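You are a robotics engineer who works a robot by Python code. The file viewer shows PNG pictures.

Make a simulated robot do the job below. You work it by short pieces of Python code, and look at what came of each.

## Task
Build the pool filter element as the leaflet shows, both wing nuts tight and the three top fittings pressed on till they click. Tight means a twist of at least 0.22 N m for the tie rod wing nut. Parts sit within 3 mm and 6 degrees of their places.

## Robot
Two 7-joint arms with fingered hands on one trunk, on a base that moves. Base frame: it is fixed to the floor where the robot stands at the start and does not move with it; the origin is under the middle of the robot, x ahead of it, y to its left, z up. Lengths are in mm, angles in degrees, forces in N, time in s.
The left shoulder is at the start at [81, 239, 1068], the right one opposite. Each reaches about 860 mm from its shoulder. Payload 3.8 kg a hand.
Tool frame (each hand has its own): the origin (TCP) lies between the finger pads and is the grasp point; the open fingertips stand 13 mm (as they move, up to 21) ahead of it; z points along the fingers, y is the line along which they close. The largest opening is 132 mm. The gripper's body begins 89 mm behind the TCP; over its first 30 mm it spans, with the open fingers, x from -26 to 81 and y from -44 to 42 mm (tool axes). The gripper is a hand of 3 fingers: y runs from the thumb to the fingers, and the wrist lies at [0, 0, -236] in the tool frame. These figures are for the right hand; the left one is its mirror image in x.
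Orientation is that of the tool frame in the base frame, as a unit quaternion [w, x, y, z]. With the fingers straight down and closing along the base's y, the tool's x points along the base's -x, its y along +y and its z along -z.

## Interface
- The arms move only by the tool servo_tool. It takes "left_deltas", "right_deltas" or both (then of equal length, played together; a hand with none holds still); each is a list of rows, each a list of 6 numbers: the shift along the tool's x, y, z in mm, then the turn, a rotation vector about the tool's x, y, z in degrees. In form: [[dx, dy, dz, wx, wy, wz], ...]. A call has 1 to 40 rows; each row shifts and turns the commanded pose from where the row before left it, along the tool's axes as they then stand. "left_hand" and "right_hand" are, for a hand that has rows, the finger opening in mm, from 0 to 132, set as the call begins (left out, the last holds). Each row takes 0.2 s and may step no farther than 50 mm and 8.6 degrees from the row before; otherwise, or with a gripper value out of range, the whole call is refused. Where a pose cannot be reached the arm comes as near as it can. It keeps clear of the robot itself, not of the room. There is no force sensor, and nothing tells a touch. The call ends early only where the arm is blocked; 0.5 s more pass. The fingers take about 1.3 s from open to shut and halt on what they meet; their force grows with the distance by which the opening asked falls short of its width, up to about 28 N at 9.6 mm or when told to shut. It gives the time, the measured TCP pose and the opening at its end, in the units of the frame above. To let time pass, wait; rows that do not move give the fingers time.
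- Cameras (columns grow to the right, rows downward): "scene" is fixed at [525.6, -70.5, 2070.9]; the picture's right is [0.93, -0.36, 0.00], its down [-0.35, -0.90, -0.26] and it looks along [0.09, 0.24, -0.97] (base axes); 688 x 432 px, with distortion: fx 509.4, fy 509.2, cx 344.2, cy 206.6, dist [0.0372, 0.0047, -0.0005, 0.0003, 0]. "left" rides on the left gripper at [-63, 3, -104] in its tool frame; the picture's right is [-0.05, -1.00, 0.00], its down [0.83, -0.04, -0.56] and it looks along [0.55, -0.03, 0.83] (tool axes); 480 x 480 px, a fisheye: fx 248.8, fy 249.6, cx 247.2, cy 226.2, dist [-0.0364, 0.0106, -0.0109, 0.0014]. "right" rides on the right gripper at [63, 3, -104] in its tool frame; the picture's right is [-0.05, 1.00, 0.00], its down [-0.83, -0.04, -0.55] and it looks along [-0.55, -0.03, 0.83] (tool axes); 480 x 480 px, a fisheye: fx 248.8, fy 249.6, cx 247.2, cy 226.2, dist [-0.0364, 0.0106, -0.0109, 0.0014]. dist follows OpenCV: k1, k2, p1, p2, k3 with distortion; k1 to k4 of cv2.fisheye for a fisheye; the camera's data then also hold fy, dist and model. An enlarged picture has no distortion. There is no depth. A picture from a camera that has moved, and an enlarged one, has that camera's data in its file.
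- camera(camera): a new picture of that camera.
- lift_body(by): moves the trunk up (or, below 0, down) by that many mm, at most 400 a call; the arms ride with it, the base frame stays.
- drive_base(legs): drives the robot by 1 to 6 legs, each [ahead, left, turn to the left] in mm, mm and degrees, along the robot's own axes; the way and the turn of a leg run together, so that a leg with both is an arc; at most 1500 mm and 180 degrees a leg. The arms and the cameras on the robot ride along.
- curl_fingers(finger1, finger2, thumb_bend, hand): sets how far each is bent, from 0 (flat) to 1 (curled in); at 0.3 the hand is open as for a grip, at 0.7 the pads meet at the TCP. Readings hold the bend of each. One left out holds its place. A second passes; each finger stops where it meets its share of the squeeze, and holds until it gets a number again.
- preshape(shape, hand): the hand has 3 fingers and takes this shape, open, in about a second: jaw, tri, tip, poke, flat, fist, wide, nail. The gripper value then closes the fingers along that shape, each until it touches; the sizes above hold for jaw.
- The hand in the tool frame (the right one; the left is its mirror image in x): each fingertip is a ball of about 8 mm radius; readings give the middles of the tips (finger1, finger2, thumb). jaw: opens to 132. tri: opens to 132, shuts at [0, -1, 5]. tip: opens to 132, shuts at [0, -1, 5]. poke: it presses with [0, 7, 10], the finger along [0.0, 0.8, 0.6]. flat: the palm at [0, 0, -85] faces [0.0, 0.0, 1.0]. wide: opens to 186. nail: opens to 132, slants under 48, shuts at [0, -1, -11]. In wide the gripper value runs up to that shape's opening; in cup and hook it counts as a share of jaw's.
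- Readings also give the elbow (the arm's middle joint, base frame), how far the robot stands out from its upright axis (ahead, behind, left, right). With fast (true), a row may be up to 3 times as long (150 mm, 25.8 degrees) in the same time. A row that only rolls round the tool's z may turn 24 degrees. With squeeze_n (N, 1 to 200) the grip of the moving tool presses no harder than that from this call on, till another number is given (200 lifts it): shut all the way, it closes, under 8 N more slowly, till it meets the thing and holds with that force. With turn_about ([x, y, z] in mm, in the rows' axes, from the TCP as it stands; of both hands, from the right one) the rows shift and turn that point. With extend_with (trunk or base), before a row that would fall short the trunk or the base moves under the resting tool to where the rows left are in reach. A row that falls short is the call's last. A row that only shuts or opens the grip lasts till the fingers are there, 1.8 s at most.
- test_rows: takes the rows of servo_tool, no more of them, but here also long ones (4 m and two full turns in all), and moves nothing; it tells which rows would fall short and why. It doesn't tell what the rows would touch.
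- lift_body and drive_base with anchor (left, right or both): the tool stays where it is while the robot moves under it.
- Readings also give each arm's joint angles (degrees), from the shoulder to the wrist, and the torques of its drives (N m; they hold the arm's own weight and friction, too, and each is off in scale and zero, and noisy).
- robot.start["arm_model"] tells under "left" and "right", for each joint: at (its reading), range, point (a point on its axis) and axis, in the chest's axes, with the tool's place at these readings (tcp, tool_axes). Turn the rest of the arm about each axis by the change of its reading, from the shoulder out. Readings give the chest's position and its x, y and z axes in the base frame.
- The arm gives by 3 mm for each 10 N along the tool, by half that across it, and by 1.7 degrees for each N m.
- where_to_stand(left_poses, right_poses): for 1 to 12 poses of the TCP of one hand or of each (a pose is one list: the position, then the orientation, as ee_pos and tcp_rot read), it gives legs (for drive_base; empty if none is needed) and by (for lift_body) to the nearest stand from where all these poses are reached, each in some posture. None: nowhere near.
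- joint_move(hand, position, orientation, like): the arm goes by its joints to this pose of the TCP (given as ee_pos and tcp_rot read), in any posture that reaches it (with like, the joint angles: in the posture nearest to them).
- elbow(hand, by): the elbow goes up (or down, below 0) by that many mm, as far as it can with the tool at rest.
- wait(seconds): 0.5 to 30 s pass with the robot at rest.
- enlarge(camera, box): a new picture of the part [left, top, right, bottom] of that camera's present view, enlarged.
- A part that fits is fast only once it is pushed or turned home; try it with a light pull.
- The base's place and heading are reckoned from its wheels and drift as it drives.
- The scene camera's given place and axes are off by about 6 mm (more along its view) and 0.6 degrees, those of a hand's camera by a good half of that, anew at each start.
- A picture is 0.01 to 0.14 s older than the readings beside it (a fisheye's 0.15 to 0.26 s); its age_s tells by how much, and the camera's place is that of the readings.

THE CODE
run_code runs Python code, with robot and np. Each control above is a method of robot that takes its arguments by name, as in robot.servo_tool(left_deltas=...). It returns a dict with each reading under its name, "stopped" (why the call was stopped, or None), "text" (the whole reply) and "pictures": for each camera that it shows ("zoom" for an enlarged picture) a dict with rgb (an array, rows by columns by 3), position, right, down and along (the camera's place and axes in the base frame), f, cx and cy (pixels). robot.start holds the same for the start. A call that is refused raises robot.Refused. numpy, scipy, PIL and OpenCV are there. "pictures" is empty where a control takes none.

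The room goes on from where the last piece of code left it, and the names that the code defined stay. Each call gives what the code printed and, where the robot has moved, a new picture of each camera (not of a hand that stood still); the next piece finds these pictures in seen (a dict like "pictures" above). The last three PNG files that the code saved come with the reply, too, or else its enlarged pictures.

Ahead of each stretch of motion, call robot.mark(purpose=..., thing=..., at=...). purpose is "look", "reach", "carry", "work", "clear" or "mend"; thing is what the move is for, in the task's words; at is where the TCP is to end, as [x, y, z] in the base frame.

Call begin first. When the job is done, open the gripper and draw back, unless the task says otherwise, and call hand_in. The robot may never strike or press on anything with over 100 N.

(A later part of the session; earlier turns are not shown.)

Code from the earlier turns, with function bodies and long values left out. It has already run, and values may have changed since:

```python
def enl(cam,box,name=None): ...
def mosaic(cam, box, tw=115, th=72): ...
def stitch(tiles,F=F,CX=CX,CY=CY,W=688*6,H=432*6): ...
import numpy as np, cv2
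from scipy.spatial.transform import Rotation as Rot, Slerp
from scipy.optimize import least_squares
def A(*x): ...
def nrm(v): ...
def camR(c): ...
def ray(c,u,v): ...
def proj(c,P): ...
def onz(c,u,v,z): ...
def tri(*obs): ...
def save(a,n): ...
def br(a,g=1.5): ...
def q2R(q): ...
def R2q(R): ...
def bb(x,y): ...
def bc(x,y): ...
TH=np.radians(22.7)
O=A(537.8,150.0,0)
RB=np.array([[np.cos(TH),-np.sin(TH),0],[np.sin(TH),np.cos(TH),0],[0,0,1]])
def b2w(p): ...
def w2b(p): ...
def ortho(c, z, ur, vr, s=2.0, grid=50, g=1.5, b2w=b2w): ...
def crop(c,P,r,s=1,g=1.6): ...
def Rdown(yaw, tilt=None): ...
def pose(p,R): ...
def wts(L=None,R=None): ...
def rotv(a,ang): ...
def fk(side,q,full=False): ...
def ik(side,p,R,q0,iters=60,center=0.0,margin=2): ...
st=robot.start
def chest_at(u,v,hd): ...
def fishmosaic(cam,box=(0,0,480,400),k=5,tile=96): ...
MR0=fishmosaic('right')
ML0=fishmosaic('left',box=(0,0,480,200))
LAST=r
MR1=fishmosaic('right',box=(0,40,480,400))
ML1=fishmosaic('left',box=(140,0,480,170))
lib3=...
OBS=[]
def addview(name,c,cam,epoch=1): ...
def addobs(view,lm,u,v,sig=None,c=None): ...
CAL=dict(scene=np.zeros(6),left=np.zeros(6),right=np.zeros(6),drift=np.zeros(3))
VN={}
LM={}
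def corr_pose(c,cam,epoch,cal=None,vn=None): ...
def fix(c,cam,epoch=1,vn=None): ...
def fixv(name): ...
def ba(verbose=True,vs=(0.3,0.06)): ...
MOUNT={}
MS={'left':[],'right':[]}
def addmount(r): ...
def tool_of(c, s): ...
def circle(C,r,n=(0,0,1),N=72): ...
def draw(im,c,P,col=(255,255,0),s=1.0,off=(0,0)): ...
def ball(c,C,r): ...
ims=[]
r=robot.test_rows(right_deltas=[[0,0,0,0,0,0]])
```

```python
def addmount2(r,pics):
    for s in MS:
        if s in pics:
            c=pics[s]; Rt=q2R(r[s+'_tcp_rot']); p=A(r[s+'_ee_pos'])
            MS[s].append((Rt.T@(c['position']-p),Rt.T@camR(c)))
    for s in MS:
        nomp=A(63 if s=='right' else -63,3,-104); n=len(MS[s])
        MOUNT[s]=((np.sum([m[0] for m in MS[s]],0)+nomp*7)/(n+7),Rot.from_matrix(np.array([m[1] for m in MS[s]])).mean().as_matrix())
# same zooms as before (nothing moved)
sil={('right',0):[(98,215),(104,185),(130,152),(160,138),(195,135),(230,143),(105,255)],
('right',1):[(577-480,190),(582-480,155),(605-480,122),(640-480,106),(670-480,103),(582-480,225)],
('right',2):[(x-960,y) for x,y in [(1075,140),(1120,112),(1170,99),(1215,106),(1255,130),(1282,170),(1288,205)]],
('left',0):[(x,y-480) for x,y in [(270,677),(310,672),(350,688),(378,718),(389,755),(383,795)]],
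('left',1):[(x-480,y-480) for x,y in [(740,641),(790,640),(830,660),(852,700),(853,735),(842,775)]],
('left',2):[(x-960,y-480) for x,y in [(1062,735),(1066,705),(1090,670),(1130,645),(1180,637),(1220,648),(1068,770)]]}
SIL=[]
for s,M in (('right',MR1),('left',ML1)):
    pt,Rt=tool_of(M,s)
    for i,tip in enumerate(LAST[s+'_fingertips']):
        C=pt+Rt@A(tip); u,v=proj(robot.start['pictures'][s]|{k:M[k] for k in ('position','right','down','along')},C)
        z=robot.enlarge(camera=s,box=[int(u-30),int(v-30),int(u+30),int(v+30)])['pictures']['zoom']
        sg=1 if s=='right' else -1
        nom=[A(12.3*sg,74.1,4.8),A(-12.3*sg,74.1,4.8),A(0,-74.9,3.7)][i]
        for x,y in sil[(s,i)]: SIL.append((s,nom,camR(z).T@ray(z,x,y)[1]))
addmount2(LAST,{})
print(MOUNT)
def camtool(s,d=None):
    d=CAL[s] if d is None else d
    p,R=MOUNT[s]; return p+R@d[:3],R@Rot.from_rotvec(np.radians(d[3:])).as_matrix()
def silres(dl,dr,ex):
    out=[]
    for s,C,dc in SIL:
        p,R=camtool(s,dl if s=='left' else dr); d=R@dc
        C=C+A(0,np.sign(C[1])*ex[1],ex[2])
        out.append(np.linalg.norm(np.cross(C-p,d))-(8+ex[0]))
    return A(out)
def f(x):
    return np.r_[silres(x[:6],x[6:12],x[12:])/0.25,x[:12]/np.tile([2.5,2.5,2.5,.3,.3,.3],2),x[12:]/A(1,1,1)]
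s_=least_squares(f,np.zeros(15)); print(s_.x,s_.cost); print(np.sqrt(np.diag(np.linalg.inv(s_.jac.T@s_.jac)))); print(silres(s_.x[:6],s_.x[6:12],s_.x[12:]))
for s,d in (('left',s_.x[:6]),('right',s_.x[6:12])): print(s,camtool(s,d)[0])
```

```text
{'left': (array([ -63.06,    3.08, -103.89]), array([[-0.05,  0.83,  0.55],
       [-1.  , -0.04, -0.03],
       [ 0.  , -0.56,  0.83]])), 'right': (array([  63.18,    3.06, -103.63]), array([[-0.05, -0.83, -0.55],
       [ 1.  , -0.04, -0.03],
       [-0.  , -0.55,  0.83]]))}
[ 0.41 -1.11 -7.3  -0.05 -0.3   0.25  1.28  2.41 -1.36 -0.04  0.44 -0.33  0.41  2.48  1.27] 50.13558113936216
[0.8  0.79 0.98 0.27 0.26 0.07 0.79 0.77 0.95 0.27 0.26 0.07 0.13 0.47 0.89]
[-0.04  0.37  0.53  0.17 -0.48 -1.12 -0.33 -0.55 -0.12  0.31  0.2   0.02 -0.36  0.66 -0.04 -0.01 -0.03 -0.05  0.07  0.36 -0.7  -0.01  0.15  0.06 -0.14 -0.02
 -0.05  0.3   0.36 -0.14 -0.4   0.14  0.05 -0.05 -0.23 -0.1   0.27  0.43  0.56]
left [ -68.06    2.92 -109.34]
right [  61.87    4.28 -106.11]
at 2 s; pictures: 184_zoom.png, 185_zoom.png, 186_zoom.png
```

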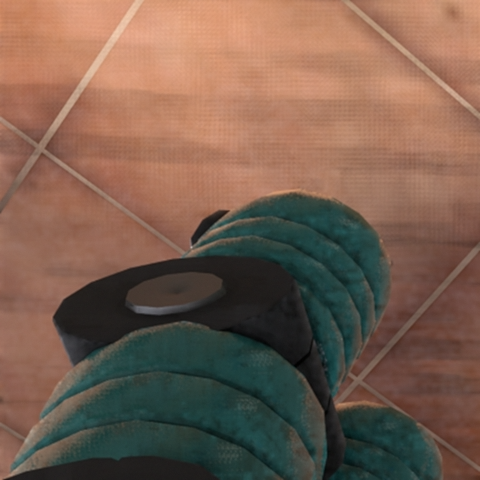

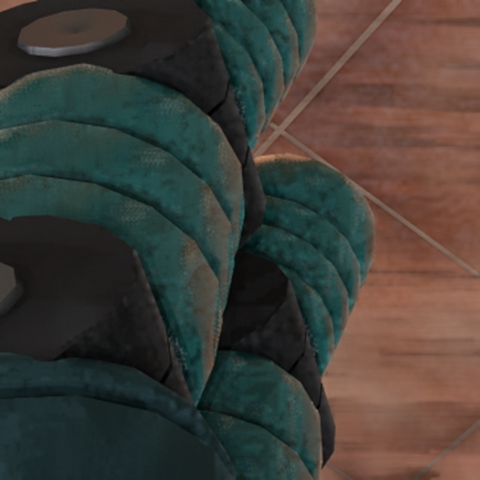

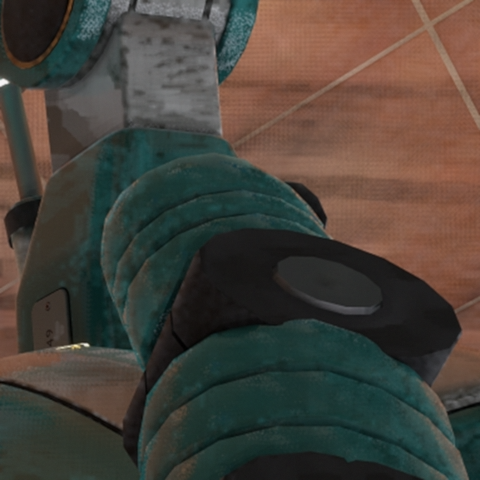

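```python
def f(x):
    out=[]
    for s,C,dc in SIL:
        p,R=camtool(s,x[:6] if s=='left' else x[6:12]); d=R@dc; sg=1 if s=='right' else -1
        i=2 if C[1]<0 else (0 if C[0]*sg>0 else 1)
        e=x[12+4*i:16+4*i]; C=C+A(sg*e[0],e[1],e[2])+A(0,np.sign(C[1])*x[24],x[25])
        out.append(np.linalg.norm(np.cross(C-p,d))-(8+e[3]))
    return np.r_[A(out)/0.6,x[:12]/np.tile([3,3,3,.35,.35,.35],2),x[12:24]/0.6,x[24:]/1.5]
s_=least_squares(f,np.zeros(26)); cov=np.linalg.inv(s_.jac.T@s_.jac)[:12,:12]
print(s_.x,s_.cost,np.sqrt(np.diag(cov)))
PR_M=s_.x[:12].copy(); PR_W=np.linalg.cholesky(np.linalg.inv(cov)).T
lib3=lib3.replace("cal['left']/A(2.5,2.5,2.5,.3,.3,.3),cal['right']/A(2.5,2.5,2.5,.3,.3,.3)","PR_W@(np.r_[cal['left'],cal['right']]-PR_M)").replace("vs=(0.3,0.06)","vs=(0.55,0.06)")
exec(lib3[lib3.index('def ba('):]); ba(2)
lib4=r'''
CMD={}
def mkrows(p0,R0,wps,vmax=40.,wmax=8.2,blend=25.,ease=True,vend=None):
    # wps: list of (p,R[,blend]) in the base frame; rounded corners, eased ends
    P=[A(p0)]+[A(w[0]) for w in wps]; Rs=[R0]+[w[1] for w in wps]
    bl=[0]+[(w[2] if len(w)>2 else blend) for w in wps]
    segp=[np.linalg.norm(P[i+1]-P[i]) for i in range(len(P)-1)]
    sega=[np.degrees(np.linalg.norm(Rot.from_matrix(Rs[i].T@Rs[i+1]).as_rotvec())) for i in range(len(P)-1)]
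    def seg(i,t): return P[i]+(P[i+1]-P[i])*t, Rs[i]@Rot.from_rotvec(Rot.from_matrix(Rs[i].T@Rs[i+1]).as_rotvec()*t).as_matrix()
    dense=[]; n=len(P)-1
    for i in range(n):
        a=min(bl[i]/max(segp[i],1e-6),0.5) if i>0 else 0; b=min(bl[i+1]/max(segp[i],1e-6),0.5) if i<n-1 else 0
        for t in np.linspace(a,1-b,60): dense.append(seg(i,t))
        if i<n-1 and b>0:
            a2=min(bl[i+1]/max(segp[i+1],1e-6),0.5); pa,Ra=seg(i,1-b); pb,Rb=seg(i+1,a2)
            wa=Rot.from_matrix(Rs[i+1].T@Ra).as_rotvec(); wb=Rot.from_matrix(Rs[i+1].T@Rb).as_rotvec()
            for t in np.linspace(0,1,30)[1:-1]:
                dense.append(((1-t)**2*pa+2*t*(1-t)*P[i+1]+t*t*pb,Rs[i+1]@Rot.from_rotvec((1-t)**2*wa+t*t*wb).as_matrix()))
    DP=np.array([d[0] for d in dense]); DR=Rot.from_matrix(np.array([d[1] for d in dense]))
    ds=np.maximum(np.linalg.norm(np.diff(DP,axis=0),axis=1)/vmax,np.degrees((DR[:-1].inv()*DR[1:]).magnitude())/wmax)+1e-9
    S=np.r_[0,np.cumsum(ds)]; T=S[-1]
    N=1
    while True:
        w=np.ones(N)
        if ease and N>=3: w[0]=0.5; w[-1]=0.35
        if ease and N>=5: w[-2]=0.7
        if w.sum()>=T: break
        N+=1
    ss=np.cumsum(w)/w.sum()*T; sl=Slerp(S,DR)
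    return [(np.array([np.interp(s,S,DP[:,k]) for k in range(3)]),sl(min(s,T)).as_matrix()) for s in ss]
def torows(p,R,poses):
    rows=[]
    for q,Q in poses:
        rows.append([float(x) for x in np.r_[R.T@(q-p),Rot.from_matrix(R.T@Q).as_rotvec(degrees=True)]]); p,R=q,Q
    return rows
def plan(side,wps,**kw):
    p,R=CMD[side]; return mkrows(p,R,wps,**kw)
def test(side,poses):
    r=robot.test_rows(**{side+'_deltas':torows(*CMD[side],poses)}); print(side,len(poses),r['text'].replace('\n',' | ')); return r
def meas(side,r=None):
    r=r or LAST; return A(r[side+'_ee_pos']),q2R(r[side+'_tcp_rot'])
def report(side):
    p,R=meas(side); pc,Rc=CMD[side]
    print(side,'at',w2b(p),'err',(p-pc)@RB,'rot',Rot.from_matrix(R@Rc.T).as_rotvec(degrees=True)@RB,'grip',LAST[side+'_grip_width'])
    print('   q',LAST[side+'_joint angles'],'tq',LAST[side+'_joint torques'],'tips',LAST[side+'_fingertips'])
LOG=[]
def run(left=None,right=None,lh=None,rh=None,quiet=False,**kw):
    global LAST
    L={'left':left,'right':right}; n=max(len(v) for v in L.values() if v is not None)
    for s in L:
        if L[s] is not None: L[s]=list(L[s])+[L[s][-1]]*(n-len(L[s]))
    for k in range(0,n,40):
        a=dict(kw)
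        for s,h in (('left',lh),('right',rh)):
            if L[s] is not None:
                a[s+'_deltas']=torows(*CMD[s],L[s][k:k+40])
                if h is not None and k==0: a[s+'_hand']=float(h)
        r=robot.servo_tool(**a); LAST=r
        for s in L:
            if L[s] is not None: CMD[s]=L[s][k:k+40][-1]
        LOG.append(({s:CMD[s] for s in CMD},{k_:v for k_,v in r.items() if k_!='pictures'}))
        addmount2(r,{s:c for s,c in r['pictures'].items() if L.get(s) is not None})
        if r['stopped']: print('STOPPED',r['stopped']); print(r['text']); break
    if not quiet:
        print('t',r['time'],'rows',n)
        for s in L:
            if L[s] is not None: report(s)
    return r
def hold(side,n=1): return [CMD[side]]*n
def mark(purpose,thing,p): robot.mark(purpose=purpose,thing=thing,at=[float(x) for x in p])
def Rb(ax,deg): return RB@rotv(nrm(ax),np.radians(deg))@RB.T
'''
open('lib4.py','w').write(lib4); exec(lib4)
for s,M in (('right',MR1),('left',ML1)):
    pt,Rt=tool_of(M,s); p,R=meas(s); CMD[s]=((pt+p)/2,Rot.from_matrix(np.array([Rt,R])).mean().as_matrix()); print(s,w2b(CMD[s][0]),RB.T@CMD[s][1])
```

```text
[-0.68 -0.86 -3.36  0.02 -0.04 -0.01  2.33  2.36  2.15 -0.06  0.12 -0.01 -0.4  -0.33  0.06 -0.55  0.32  0.26  0.05 -0.05  0.11 -0.05 -0.03  0.59 -0.15  0.46] 5.578961322091145 [1.06 1.07 1.71 0.34 0.33 0.22 1.05 1.05 1.63 0.34 0.33 0.23]
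cost 17.762298538689244 79
scene [ 0.99 -2.11 10.53  0.07 -0.04 -0.11] +- [3.19 3.09 3.39 0.15 0.16 0.15]
left [-0.84 -0.6  -2.67  0.06 -0.   -0.  ] +- [0.68 0.86 1.34 0.17 0.16 0.13]
right [ 2.69  2.37  2.43 -0.15 -0.03  0.  ] +- [0.59 0.84 1.28 0.13 0.12 0.12]
drift [ 2.53  0.12 -0.61] [0.94 0.96 0.11]
  out R0 jRN [-0.   -1.84]
rodR [  4.97 -82.81 993.95] [1.06 0.92 1.68]
rodL [  6.8   77.13 993.96] [0.75 0.86 1.69]
socket [  5.81  -2.75 838.71] [0.89 0.84 2.23]
oring [217.38 -41.15 814.2 ] [1.85 1.21 2.51]
washer2 [153.07  62.92 812.67] [1.36 1.03 2.19]
washer1 [ 11.33 224.9  812.65] [0.92 0.98 2.19]
nut1 [ 67.8  402.73 822.54] [1.03 1.52 2.35]
nut2 [178.95 121.16 822.53] [1.44 1.25 2.36]
pipe [ 204.16 -154.15  960.26] [1.73 1.21 1.92]
blue [ -12.55 -336.22  862.26] [1.69 1.77 2.22]
neck [  39.23 -239.89  854.41] [1.51 1.38 2.12]
mholeN [ -40.6  -238.75  827.71] [1.39 1.44 2.18]
mholeF [ 119.15 -241.    827.71] [1.79 1.45 2.19]
mvent [  40.26 -170.    838.64] [1.5  1.23 2.3 ]
jRN [ -19.98 -140.53  817.63] [1.26 1.17 1.97]
jRF [  28.47 -141.11  817.69] [1.33 1.19 1.98]
jLN [-16.97 136.19 817.63] [0.89 0.93 1.98]
jLF [ 30.72 136.09 817.61] [0.95 0.96 1.97]
A4 [-54.53 190.39 964.02] [0.61 0.78 1.6 ]
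A3 [-53.82 254.37 963.88] [0.62 0.77 1.61]
A2 [-52.91 318.55 964.03] [0.66 0.81 1.62]
A1 [-18.9  382.23 964.11] [0.74 0.96 1.63]
B1 [117.28 380.47 963.97] [1.05 1.53 1.63]
B2 [140.17 316.66 964.  ] [1.02 1.4  1.63]
B4 [139.03 188.35 964.02] [1.12 1.2  1.63]
matNL [-143.7   425.66  814.16] [1.26 1.36 2.63]
cap [ 234.58 -205.47  834.07] [2.09 1.41 2.4 ]
right [ -30.51   13.61 1071.45] [[-1.    0.01  0.  ]
 [ 0.01  1.    0.  ]
 [-0.    0.   -1.  ]]
left [ -98.53  333.63 1061.06] [[-1.    0.01 -0.  ]
 [ 0.01  1.    0.  ]
 [ 0.    0.   -1.  ]]
at 2 s; pictures: none, as the robot has not moved
```

```python
def recentre():
    global O,TH,RB
    m=(LM['rodR']+LM['rodL'])/2; d=LM['rodL']-LM['rodR']; d2=(LM['jLN']+LM['jLF']-LM['jRN']-LM['jRF'])/2
    O=A(m[0],m[1],0); TH=np.arctan2(d[1]+d2[1],d[0]+d2[0])-np.pi/2
    RB=rotv([0,0,1],TH); print(O,np.degrees(TH))
recentre()
for k in LM: print(k,w2b(LM[k]))
def er(phi): a=np.radians(phi); return A(np.cos(a),np.sin(a),0)
def rect(phi,r0,r1,hw,z):
    e=er(phi); n=er(phi+90); Z=A(0,0,z)
    c=[e*r0+n*hw,e*r1+n*hw,e*r1-n*hw,e*r0-n*hw,e*r0+n*hw]
    return b2w(np.vstack([np.linspace(c[i],c[i+1],12) for i in range(4)])+Z)
PHIS=[22.5,67.5,112.5,157.5,-157.5,-112.5,-67.5,-22.5]
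def drawbase(im,c,s=1,off=(0,0),zt=848):
    for ph in PHIS: draw(im,c,rect(ph,30,81 if ph==-157.5 else 103,7.5,zt),s=s,off=off)
    draw(im,c,circle(b2w([0,0,838.7]),17),s=s,off=off); draw(im,c,circle(b2w([0,0,838.7]),21.5),s=s,off=off)
    for v in (-80,80): draw(im,c,b2w([0,v,994]),s=s,off=off)
c=fixv('R1'); im=cv2.resize(br(c['rgb'][330:1130,760:1660],1.8),None,fx=1.8,fy=1.8,interpolation=cv2.INTER_CUBIC); drawbase(im,c,1.8,(760,330)); save(im,'a.png')
c=fixv('R0'); im=cv2.resize(br(c['rgb'][780:1400,1350:1950],1.8),None,fx=2.2,fy=2.2,interpolation=cv2.INTER_CUBIC); drawbase(im,c,2.2,(1350,780)); save(im,'b.png')
c=fixv('B'); im=cv2.resize(br(c['rgb'][1250:1830,1610:2190],1.8),None,fx=2.2,fy=2.2,interpolation=cv2.INTER_CUBIC); drawbase(im,c,2.2,(1610,1250)); save(im,'c.png')
```

```text
[544.32 149.65   0.  ] 22.116270047041148
rodR [ -0.1  -79.98 993.95]
rodL [  0.1   79.98 993.96]
socket [ -0.08   0.08 838.71]
oring [211.88 -36.15 814.2 ]
washer2 [146.51  67.25 812.67]
washer1 [  3.13 227.79 812.65]
nut1 [ 57.78 406.18 822.54]
nut2 [171.8  125.75 822.53]
pipe [ 199.8  -149.28  960.26]
blue [ -15.03 -333.55  862.26]
neck [  35.76 -236.7   854.41]
mholeN [ -44.07 -236.38  827.71]
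mholeF [ 115.68 -237.    827.71]
mvent [  36.08 -166.8   838.64]
jRN [ -24.46 -137.95  817.63]
jRF [  23.99 -138.04  817.69]
jLN [-24.27 138.79 817.63]
jLF [ 23.42 139.18 817.61]
A4 [-62.38 192.61 964.02]
A3 [-62.32 256.58 963.88]
A2 [-62.07 320.77 964.03]
A1 [-28.71 384.79 964.11]
B1 [107.48 384.43 963.97]
B2 [131.02 320.85 964.  ]
B4 [131.19 192.54 964.02]
matNL [-153.94  426.95  814.16]
cap [ 230.75 -200.29  834.07]
at 2 s; pictures: a.png, b.png, c.png
```

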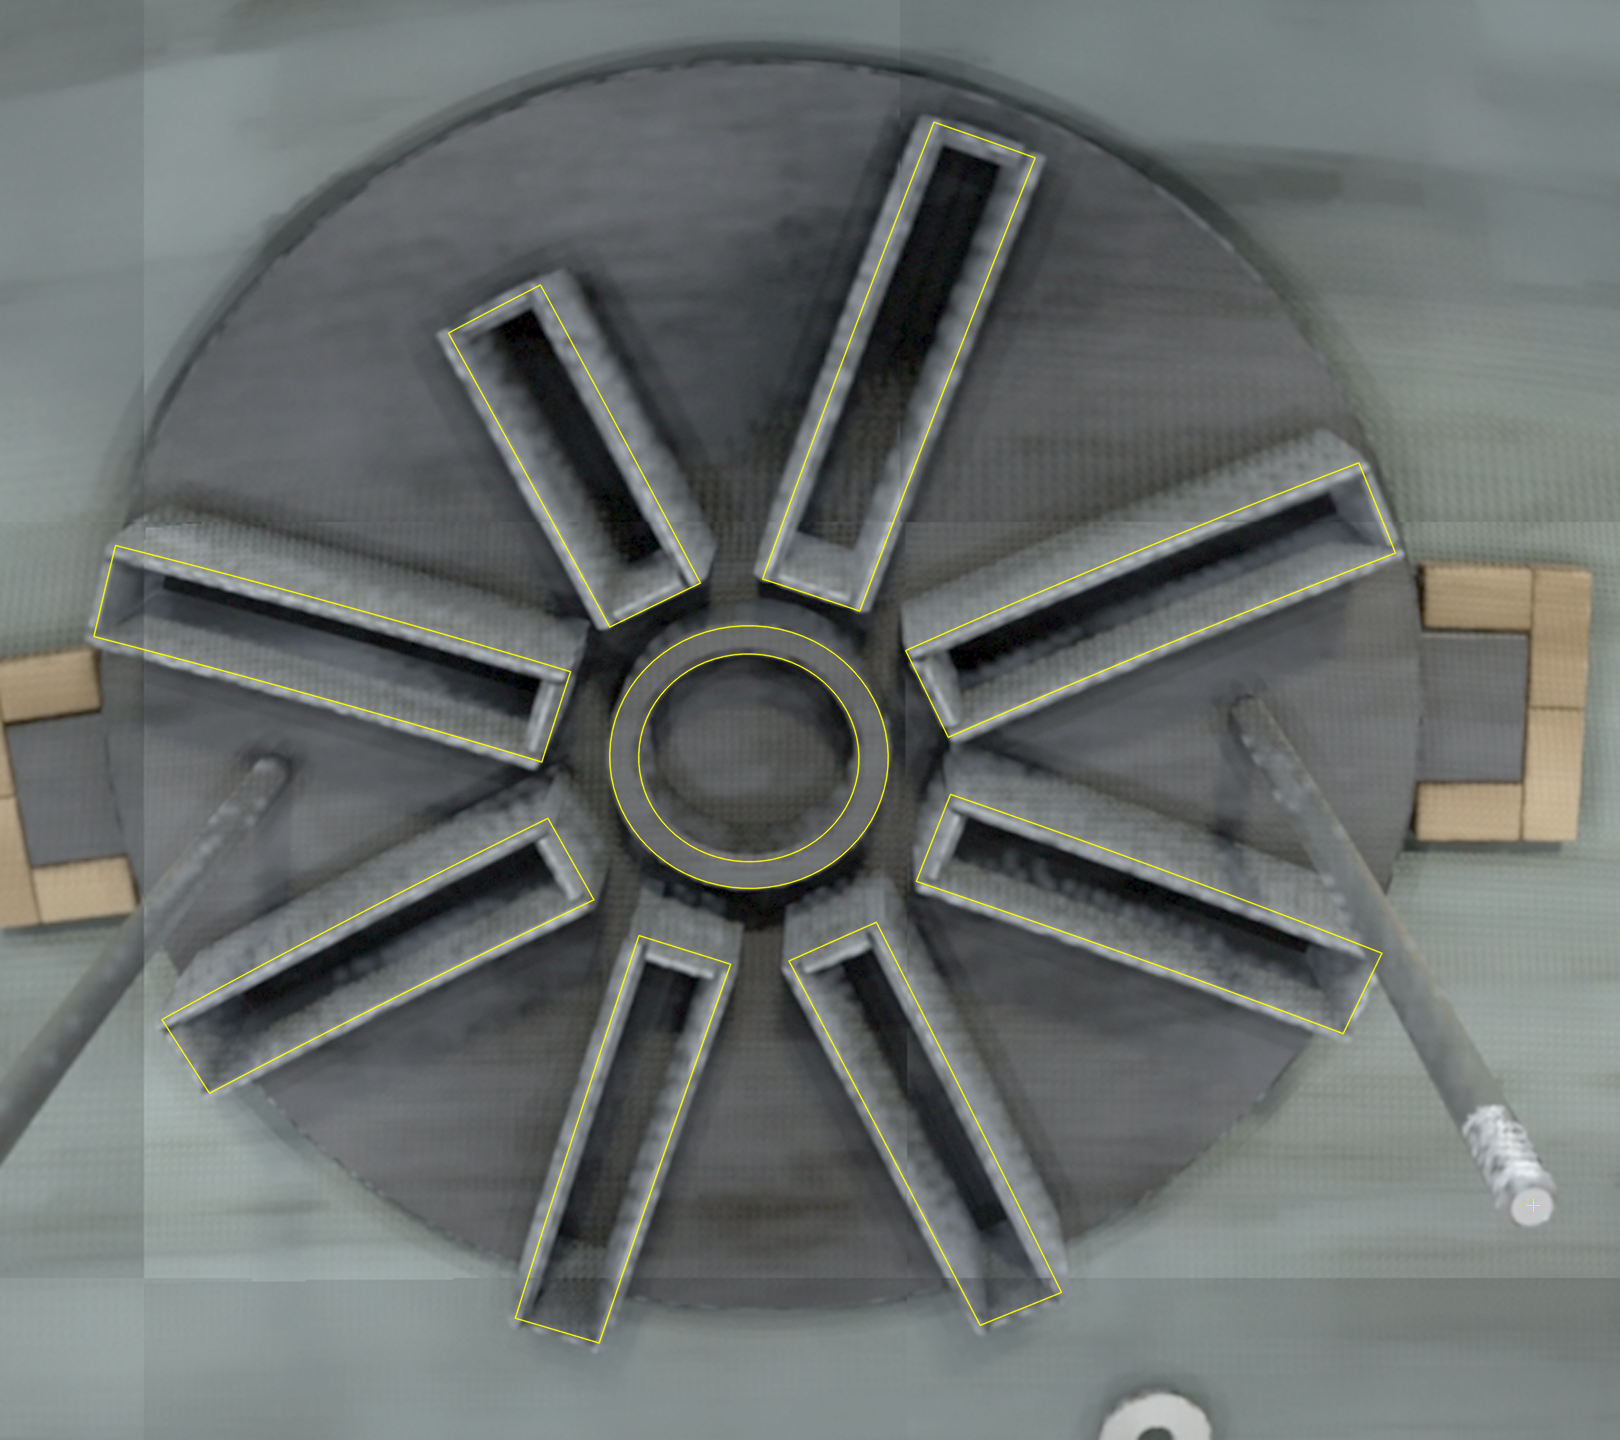

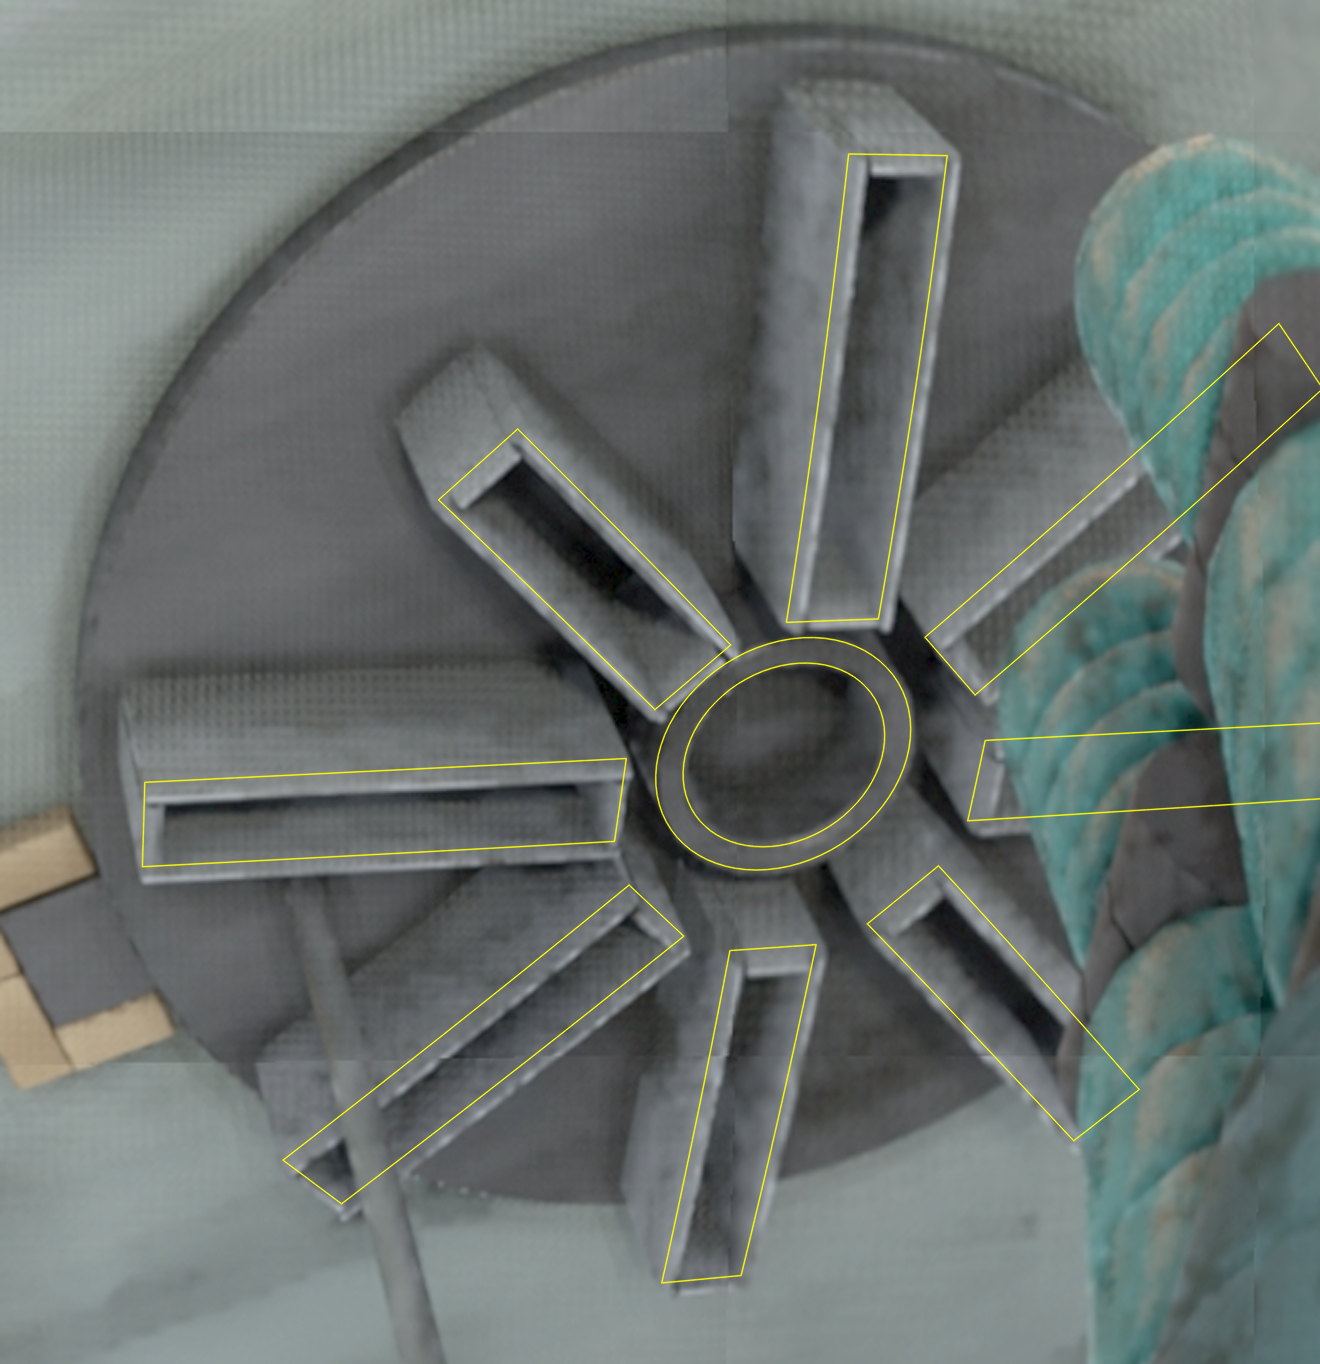

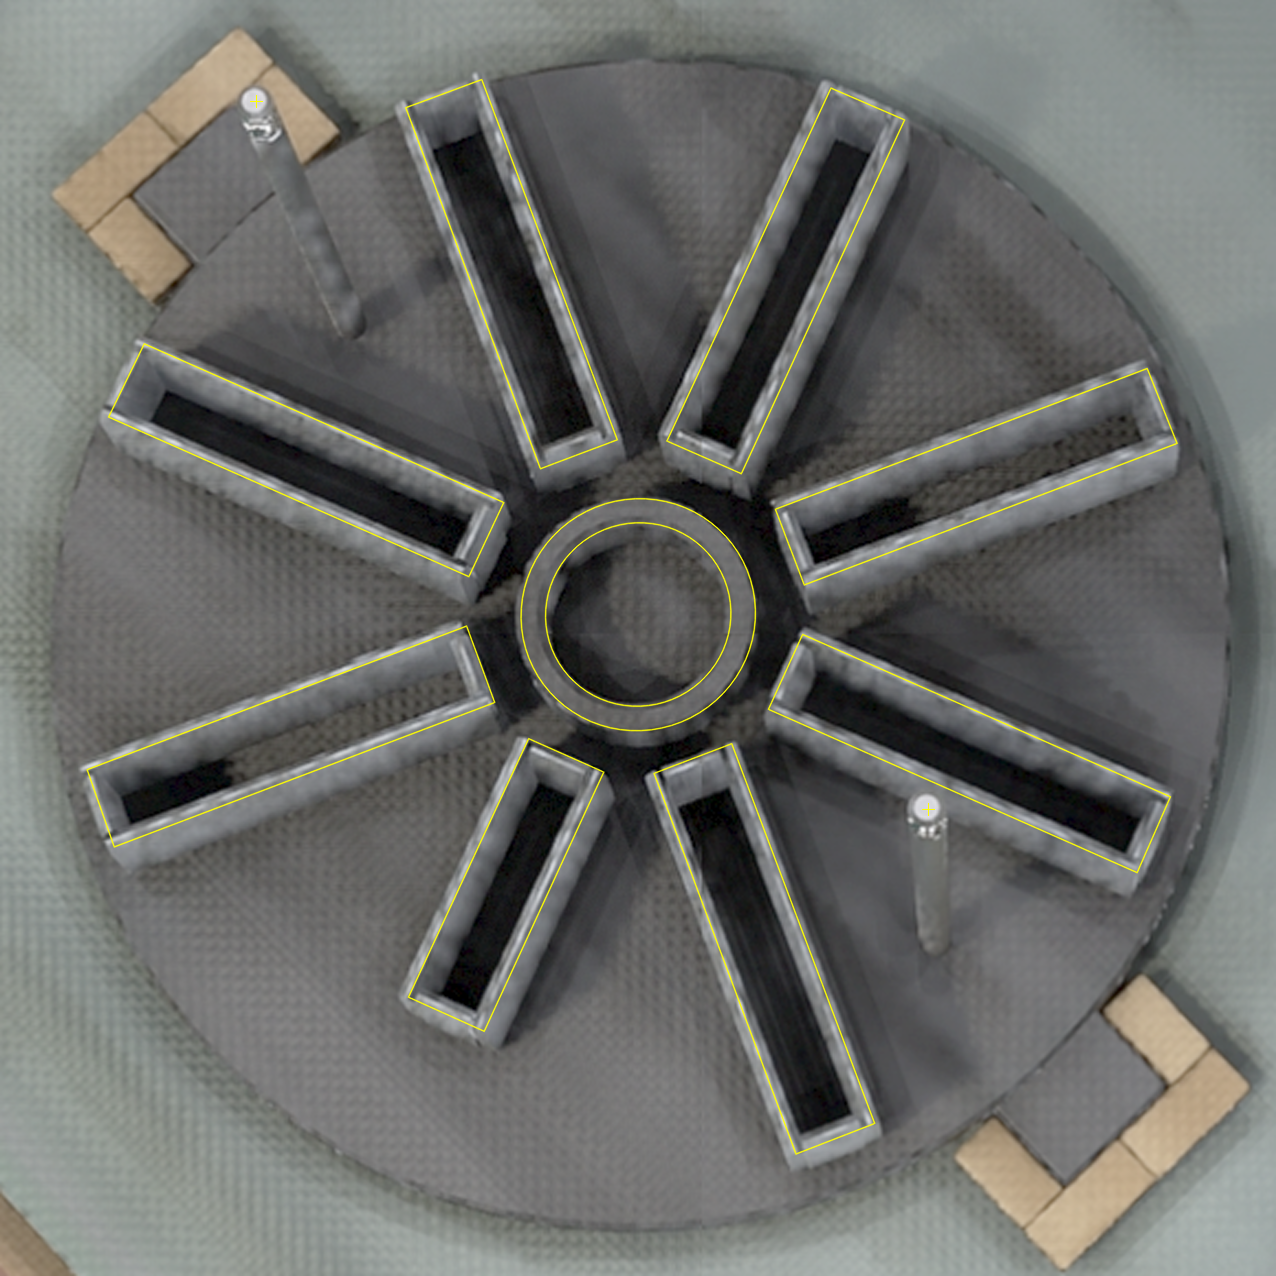

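```python
def Rdown(yaw):
    a=np.radians(yaw); x=A(np.cos(a),np.sin(a),0); z=A(0,0,-1); y=np.cross(z,x)
    return RB@np.stack([x,y,z],1)
Rpipe=Rb([0,1,0],-12)@Rdown(180); print(RB.T@Rpipe)
pre=b2w([172,-149.3,968])
ps=plan('right',[(b2w([70,-90,1045]),Rb([0,1,0],-7)@Rdown(180),60),(pre,Rpipe)])
r=test('right',ps+[(b2w([199.8,-149.3,930]),Rpipe)])
if 'every row is in reach' in r['text']:
    mark('reach','centre pipe',pre)
    run(right=ps,rh=66)
```

```text
[[-0.98  0.    0.21]
 [ 0.    1.   -0.  ]
 [-0.21  0.   -0.98]]
right 10 every row is in reach | right fingertips at the last pose, as now bent (base frame): [[747.0, 151.0, 923.0], [769.0, 160.0, 928.0], [814.0, 18.0, 926.0]]
t 4.2 rows 9
right at [ 171.36 -148.28  967.9 ] err [-0.64  1.02 -0.1 ] rot [ 0.18 -0.08  0.27] grip 66.0
   q [119.7, 64.2, -73.5, 95.2, 93.0, -89.7, -31.8] tq [12.51, 2.37, 9.0, -0.93, -0.32, 0.05, -0.22] tips [[12.1, 40.0, 4.5], [-11.9, 39.9, 5.4], [0.1, -43.1, 3.7]]
at 4 s; pictures: scene, right
```

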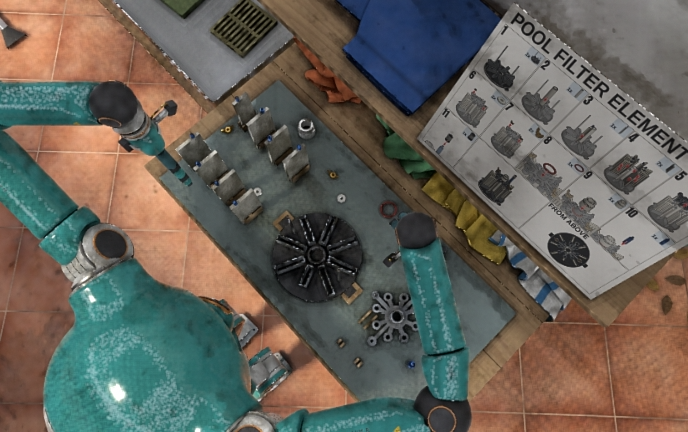

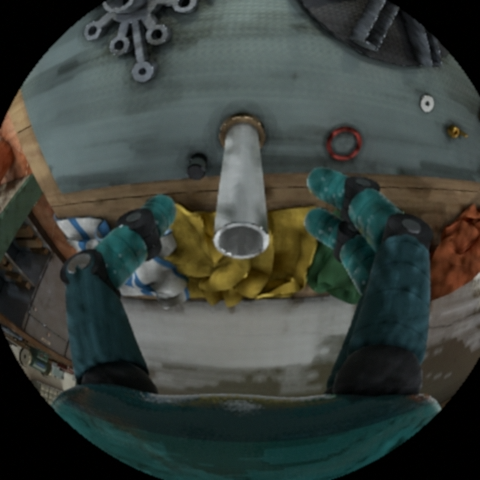

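```python
lib5=r'''
from scipy.ndimage import map_coordinates, gaussian_filter
NAT={}
def snap(cam):
    c=robot.camera(camera=cam)['pictures'][cam]; NAT[cam]=c; return c
def zoom(cam,P,half=20,vn=None):
    c=fix(NAT[cam],cam,vn=vn); u,v=proj(c,P); H,W=c['rgb'].shape[:2]; hx=half*W/H
    x0=int(np.clip(u-hx,0,W-2*hx)); y0=int(np.clip(v-half,0,H-2*half))
    z=robot.enlarge(camera=cam,box=[x0,y0,int(x0+2*hx),int(y0+2*half)])['pictures']['zoom']
    return z
def edgefit(c,P,rng=10,sm=1.5,scale=True,mask=None):
    img=np.stack([gaussian_filter(c['rgb'][...,k].astype(float),sm) for k in range(3)],-1)
    uv=proj(c,P); t=np.gradient(uv,axis=0); t/=np.linalg.norm(t,axis=1)[:,None]; n=np.stack([t[:,1],-t[:,0]],1)
    cen=uv.mean(0); n*=np.sign(((uv-cen)*n).sum(1).mean())
    if mask is not None: uv=uv[mask]; n=n[mask]
    gx=np.gradient(img,axis=1); gy=np.gradient(img,axis=0)
    def score(x):
        q=uv+x[:2]+n*x[2]; co=[q[:,1],q[:,0]]
        g=np.stack([map_coordinates(gx[...,k],co,order=1)*n[:,0]+map_coordinates(gy[...,k],co,order=1)*n[:,1] for k in range(3)],1)
        return np.sqrt(np.linalg.norm(g,axis=1)+0.3).mean()
    best=max(((score(A(a,b,0)),a,b) for a in np.arange(-rng,rng+.1,2) for b in np.arange(-rng,rng+.1,2)))
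    from scipy.optimize import minimize
    x0=A(best[1],best[2],0)
    r=minimize(lambda x:-score(x*A(1,1,1 if scale else 0)),x0,method='Nelder-Mead',options=dict(initial_simplex=x0+np.vstack([np.zeros(3),np.eye(3)]),xatol=0.05,fatol=1e-4))
    return r.x,np.linalg.norm(uv-cen,axis=1).mean()
RAD=dict(rodR=2.0,rodL=2.0,socket=21.5,oring=21.3,washer1=10.8,washer2=10.8,nut1=7,nut2=7,pipe=16,neck=16,mholeN=10.5,mholeF=10.5,cap=9.5)
SP={}
def spots(view,cam,names,half=16,rng=16,cols=4,size=400,out='a.png',new=True):
    if new: addview(view,snap(cam),cam)
    ims=[]; SP.clear()
    for k in names:
        P=LM[k]; c0=fixv(view); L=np.linalg.norm(P-c0['position'])
        h=max(half,int(RAD.get(k,0)/L*c0['f']*1.5))
        z=zoom(cam,P,h,VN.get(view)); zc=fix(z,cam,vn=VN.get(view)); s=size/z['rgb'].shape[0]
        im=cv2.resize(br(z['rgb']),None,fx=s,fy=s,interpolation=cv2.INTER_CUBIC); uv=proj(zc,P); auto=None
        if k in RAD:
            C=circle(P,RAD[k]); x,rp=edgefit(zc,C,rng); auto=uv+x[:2]
            q=proj(zc,C); q=uv+(q-uv)*(1+x[2]/rp)+x[:2]
            cv2.polylines(im,[np.round(((q+.5)*s-.5)*16).astype(np.int32)],False,(255,0,255),1,cv2.LINE_AA,4)
            print(k,'shift px',x[:2],'rad',round(RAD[k]*(1+x[2]/rp),2))
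        draw(im,zc,P,s=s); im=np.ascontiguousarray(im[:size,:size]) if im.shape[1]==size else im
        cv2.putText(im,k,(4,16),0,0.55,(255,255,0),1)
        i=len(ims); SP[k]=dict(z=z,s=s,o=A((i%cols)*im.shape[1],(i//cols)*size),auto=auto,view=view); ims.append(im)
    while len(ims)%cols: ims.append(np.zeros_like(ims[0]))
    save(np.vstack([np.hstack(ims[i:i+cols]) for i in range(0,len(ims),cols)]),out)
def accept(*names,**clicks):
    for k in names: d=SP[k]; addobs(d['view'],k,*d['auto'],c=d['z'])
    for k,xy in clicks.items(): d=SP[k]; addobs(d['view'],k,*((A(xy)-d['o']+.5)/d['s']-.5),c=d['z'])
'''
open('lib5.py','w').write(lib5); exec(lib5)
spots('R2','right',['pipe','oring','washer2','nut2','cap','mholeF'],cols=3,size=480)
```

```text
pipe shift px [ 5.22 16.17] rad 16.34
oring shift px [14.98  8.75] rad 21.75
washer2 shift px [32.23 -2.9 ] rad 11.14
nut2 shift px [20.8   1.71] rad 7.37
cap shift px [ 1.43 14.57] rad 10.45
mholeF shift px [-2.5  -1.15] rad 10.67
at 4 s; pictures: a.png
```

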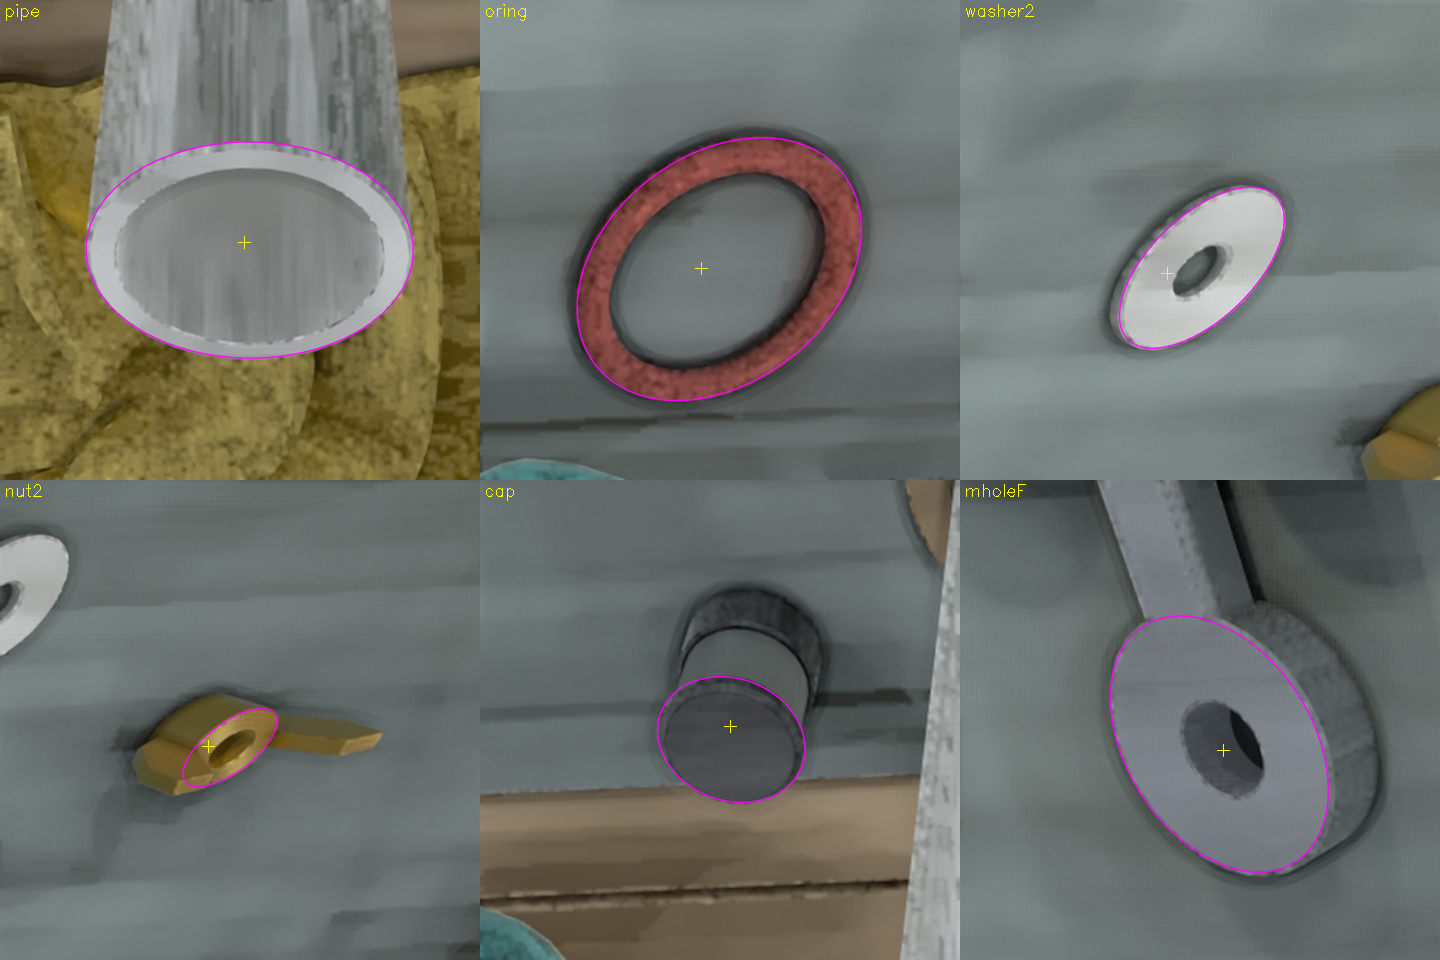

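```python
accept('pipe','oring','washer2','nut2','cap','mholeF')
ba(0)
RAD.update(pipe=16,oring=21.5,washer1=11,washer2=11,nut1=7,nut2=7,mholeN=10.5,mholeF=10.5,cap=10)
for (v,k,dc,sg) in list(OBS):
    if v in ('B','R0','R1','L0','L1') and k in ('pipe','oring','washer1','washer2','socket','neck','mholeN','mholeF','rodR','rodL'):
        if k=='washer1' and v=='L1': continue
        c=fixv(v); P=LM[k]; u0=proj(c,P); x0,y0=int(u0[0]-150),int(u0[1]-150); x0=max(x0,0); y0=max(y0,0)
        cc=dict(c); cc['rgb']=c['rgb'][y0:y0+300,x0:x0+300]; cc['cx']=c['cx']-x0; cc['cy']=c['cy']-y0
        x,rp=edgefit(cc,circle(P,RAD[k]),4,sm=1.0)
        old=proj(c,c['position']+camR(c)@dc*500)
        print(v,k,u0+x[:2]-old,round(RAD[k]*(1+x[2]/rp),2))
        if np.linalg.norm(u0+x[:2]-old)<3: addobs(v,k,*(u0+x[:2]),sig=0.0004 if v=='B' else 0.0009)
OBS[:]=[(v,k,dc,0.0008 if v=='R2' else sg) for v,k,dc,sg in OBS]
ba(2); recentre(); print(w2b(LM['pipe']))
```

```text
B rodR [-0.39 -0.44] 1.97
R0 rodR [-2.33 -2.94] 1.93
R1 rodR [-1.59  0.94] 1.92
B rodL [-0.98 -0.67] 1.9
R1 rodL [-0.16  0.32] 1.97
B socket [-1.2  -1.37] 21.69
R0 socket [0.55 0.34] 21.82
R1 socket [-2.13  0.71] 21.7
B oring [ 0.74 -1.19] 20.94
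R0 oring [1.18 1.65] 21.28
R1 oring [-1.03  2.38] 21.18
B washer2 [-0.38 -0.3 ] 10.76
R1 washer2 [0.6  0.62] 10.81
L1 washer2 [-0.55 -0.43] 10.85
B washer1 [-1.67  0.1 ] 10.6
L0 washer1 [-0.33 -0.27] 10.66
B pipe [0.59 0.03] 15.69
R0 pipe [-0.57  2.1 ] 15.96
R1 pipe [-1.2   1.12] 16.01
B neck [ 0.44 -0.05] 15.69
R0 neck [-0.19  1.87] 15.85
R1 neck [-0.29  3.03] 15.75
B mholeN [0.   0.08] 10.61
R0 mholeN [ 1.21 -0.59] 10.84
R1 mholeN [0.68 0.65] 10.93
B mholeF [0.04 0.77] 10.81
R0 mholeF [-0.3  -0.69] 10.98
cost 27.879644973382447 85
scene [-0.02 -0.8  12.11  0.12  0.   -0.16] +- [2.62 2.52 2.21 0.12 0.13 0.13]
left [-1.1  -0.21 -2.56  0.19  0.11  0.11] +- [0.66 0.82 1.3  0.15 0.15 0.11]
right [ 2.92  2.17  2.64 -0.26 -0.09 -0.06] +- [0.57 0.8  1.24 0.1  0.1  0.1 ]
drift [ 2.85  0.45 -0.6 ] [0.84 0.91 0.09]
  out R0 jRN [-0.08 -1.96]
rodR [  0.05 -79.54 995.17] [0.79 0.66 1.57]
washer1 [  2.74 227.07 816.09] [0.69 0.85 1.74]
nut1 [ 57.48 404.6  824.6 ] [0.85 1.2  1.87]
nut2 [171.57 125.74 824.61] [0.8  1.06 1.86]
blue [ -14.47 -332.65  863.75] [1.37 1.16 2.02]
neck [  36.3  -236.08  856.64] [1.04 0.83 1.78]
mvent [  36.49 -166.3   840.  ] [1.2  0.86 2.1 ]
jRN [ -24.   -137.46  819.33] [1.02 0.85 1.79]
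jRF [  24.32 -137.53  819.39] [1.04 0.86 1.8 ]
jLN [-24.04 138.44 819.34] [0.72 0.85 1.8 ]
jLF [ 23.51 138.74 819.35] [0.74 0.87 1.79]
A4 [-62.25 192.34 964.76] [0.56 0.72 1.55]
A3 [-62.22 256.21 964.63] [0.57 0.72 1.56]
A2 [-61.96 320.21 964.78] [0.62 0.74 1.57]
A1 [-28.71 383.97 964.84] [0.7  0.85 1.57]
B1 [107.09 383.86 964.71] [0.91 1.39 1.57]
B2 [130.66 320.52 964.75] [0.85 1.27 1.57]
B4 [130.92 192.35 964.76] [0.9  1.09 1.57]
matNL [-153.22  425.65  814.88] [1.17 1.26 2.51]
cap [ 231.79 -200.18  835.96] [1.6  0.84 2.27]
pipe [ 199.44 -148.83  962.13] [1.06 0.74 1.56]
oring [211.79 -35.79 817.36] [0.94 0.82 1.77]
washer2 [145.77  67.51 816.11] [0.77 0.81 1.73]
mholeF [ 115.85 -236.65  828.96] [1.07 0.83 1.76]
rodL [ -0.06  80.04 995.19] [0.58 0.7  1.58]
socket [ -0.1    0.24 841.06] [0.68 0.66 1.81]
mholeN [ -43.24 -235.55  828.9 ] [1.01 0.88 1.77]
[544.22 149.88   0.  ] 22.186036163609508
[ 199.26 -149.32  962.13]
at 4 s; pictures: none, as the robot has not moved
```

```python
Rpipe=Rb([0,1,0],-12)@Rdown(180)
g=b2w([199.3,-149.3,926])-Rpipe@A(0,0.3,4.5)
mark('reach','centre pipe',g)
run(right=plan('right',[(g,Rpipe)],vmax=22))
run(right=hold('right'),rh=0,squeeze_n=20)
```

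```text
t 5.3 rows 4
right at [ 198.67 -149.14  931.  ] err [0.3  0.46 0.6 ] rot [ 0.18 -0.08  0.2 ] grip 66.0
   q [116.2, 61.1, -74.7, 89.9, 89.7, -86.2, -34.8] tq [11.69, 2.53, 8.35, -1.24, -0.23, 0.08, -0.25] tips [[12.1, 40.0, 4.5], [-11.9, 39.9, 5.4], [0.1, -43.1, 3.7]]
t 7.5 rows 1
right at [ 198.67 -149.14  930.9 ] err [0.3  0.46 0.5 ] rot [ 0.16 -0.21  0.22] grip 24.0
   q [116.1, 61.1, -74.6, 90.0, 89.6, -86.2, -34.8] tq [12.06, 2.64, 8.7, -1.31, -0.19, 0.03, -0.23] tips [[11.7, 20.8, 5.3], [-11.5, 20.4, 4.3], [0.4, -19.7, 3.5]]
at 8 s; pictures: scene, right
```

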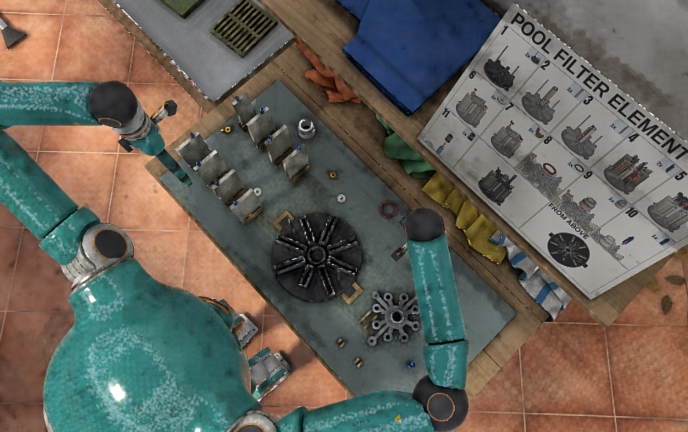

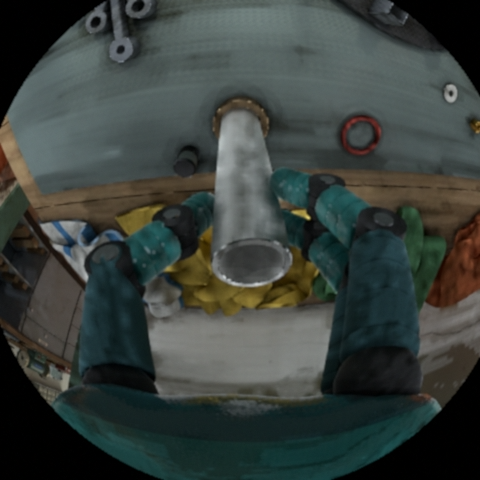

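```python
def tool_pt(s,u,v,x,c=None):
    c=c or NAT[s]; dc=camR(c).T@ray(c,u,v)[1]; p,R=camtool(s); d=R@dc; return p+d*(x-p[0])/d[0]
snap('right')
for n,(u,v,x) in dict(fPIP=(381,220,24),fDIP=(324,181,22),tPIP=(108,250,12),tDIP=(177,213,10),fMCP=(385,365,25)).items(): print(n,tool_pt('right',u,v,x))
z=robot.enlarge(camera='right',box=[70,90,430,400])['pictures']['zoom']; save(cv2.resize(br(z['rgb']),None,fx=2,fy=2),'a.png')
GP=CMD['right']
PIPE_T=GP[1].T@(b2w([199.3,-149.3,962])-GP[0]); PIPE_B=GP[1].T@(b2w([199.3,-149.3,814])-GP[0])
gb=w2b(GP[0]); hov=b2w([gb[0]-199.3,gb[1]+149.3,gb[2]+46])
ps=plan('right',[(GP[0]+A(0,0,30),Rpipe,10),(b2w([150,-112,gb[2]+66]),Rpipe,30),(b2w([10,-8,gb[2]+66]),Rpipe,15),(hov,Rpipe)],vmax=32)
r=test('right',ps)
if 'every row is in reach' in r['text']:
    mark('carry','centre pipe',hov); run(right=ps)
```

```text
fPIP [ 24.    42.27 -49.14]
fDIP [ 22.    33.33 -17.74]
tPIP [ 12.   -46.22 -42.88]
tDIP [ 10.   -25.9  -16.55]
fMCP [ 25.    25.17 -90.47]
right 11 every row is in reach | right fingertips at the last pose, as now bent (base frame): [[525.0, 165.0, 969.0], [547.0, 173.0, 974.0], [551.0, 131.0, 973.0]]
t 10.1 rows 11
right at [ -2.25   1.69 976.7 ] err [-1.31  1.99  0.3 ] rot [-0.09 -0.28  0.2 ] grip 23.9
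   q [130.2, 48.6, -71.8, 118.8, 99.3, -92.6, 9.7] tq [10.21, 2.32, 8.07, -1.93, -0.1, -0.11, -0.23] tips [[11.7, 20.8, 5.3], [-11.5, 20.4, 4.3], [0.4, -19.7, 3.5]]
at 10 s; pictures: scene, right, a.png
```

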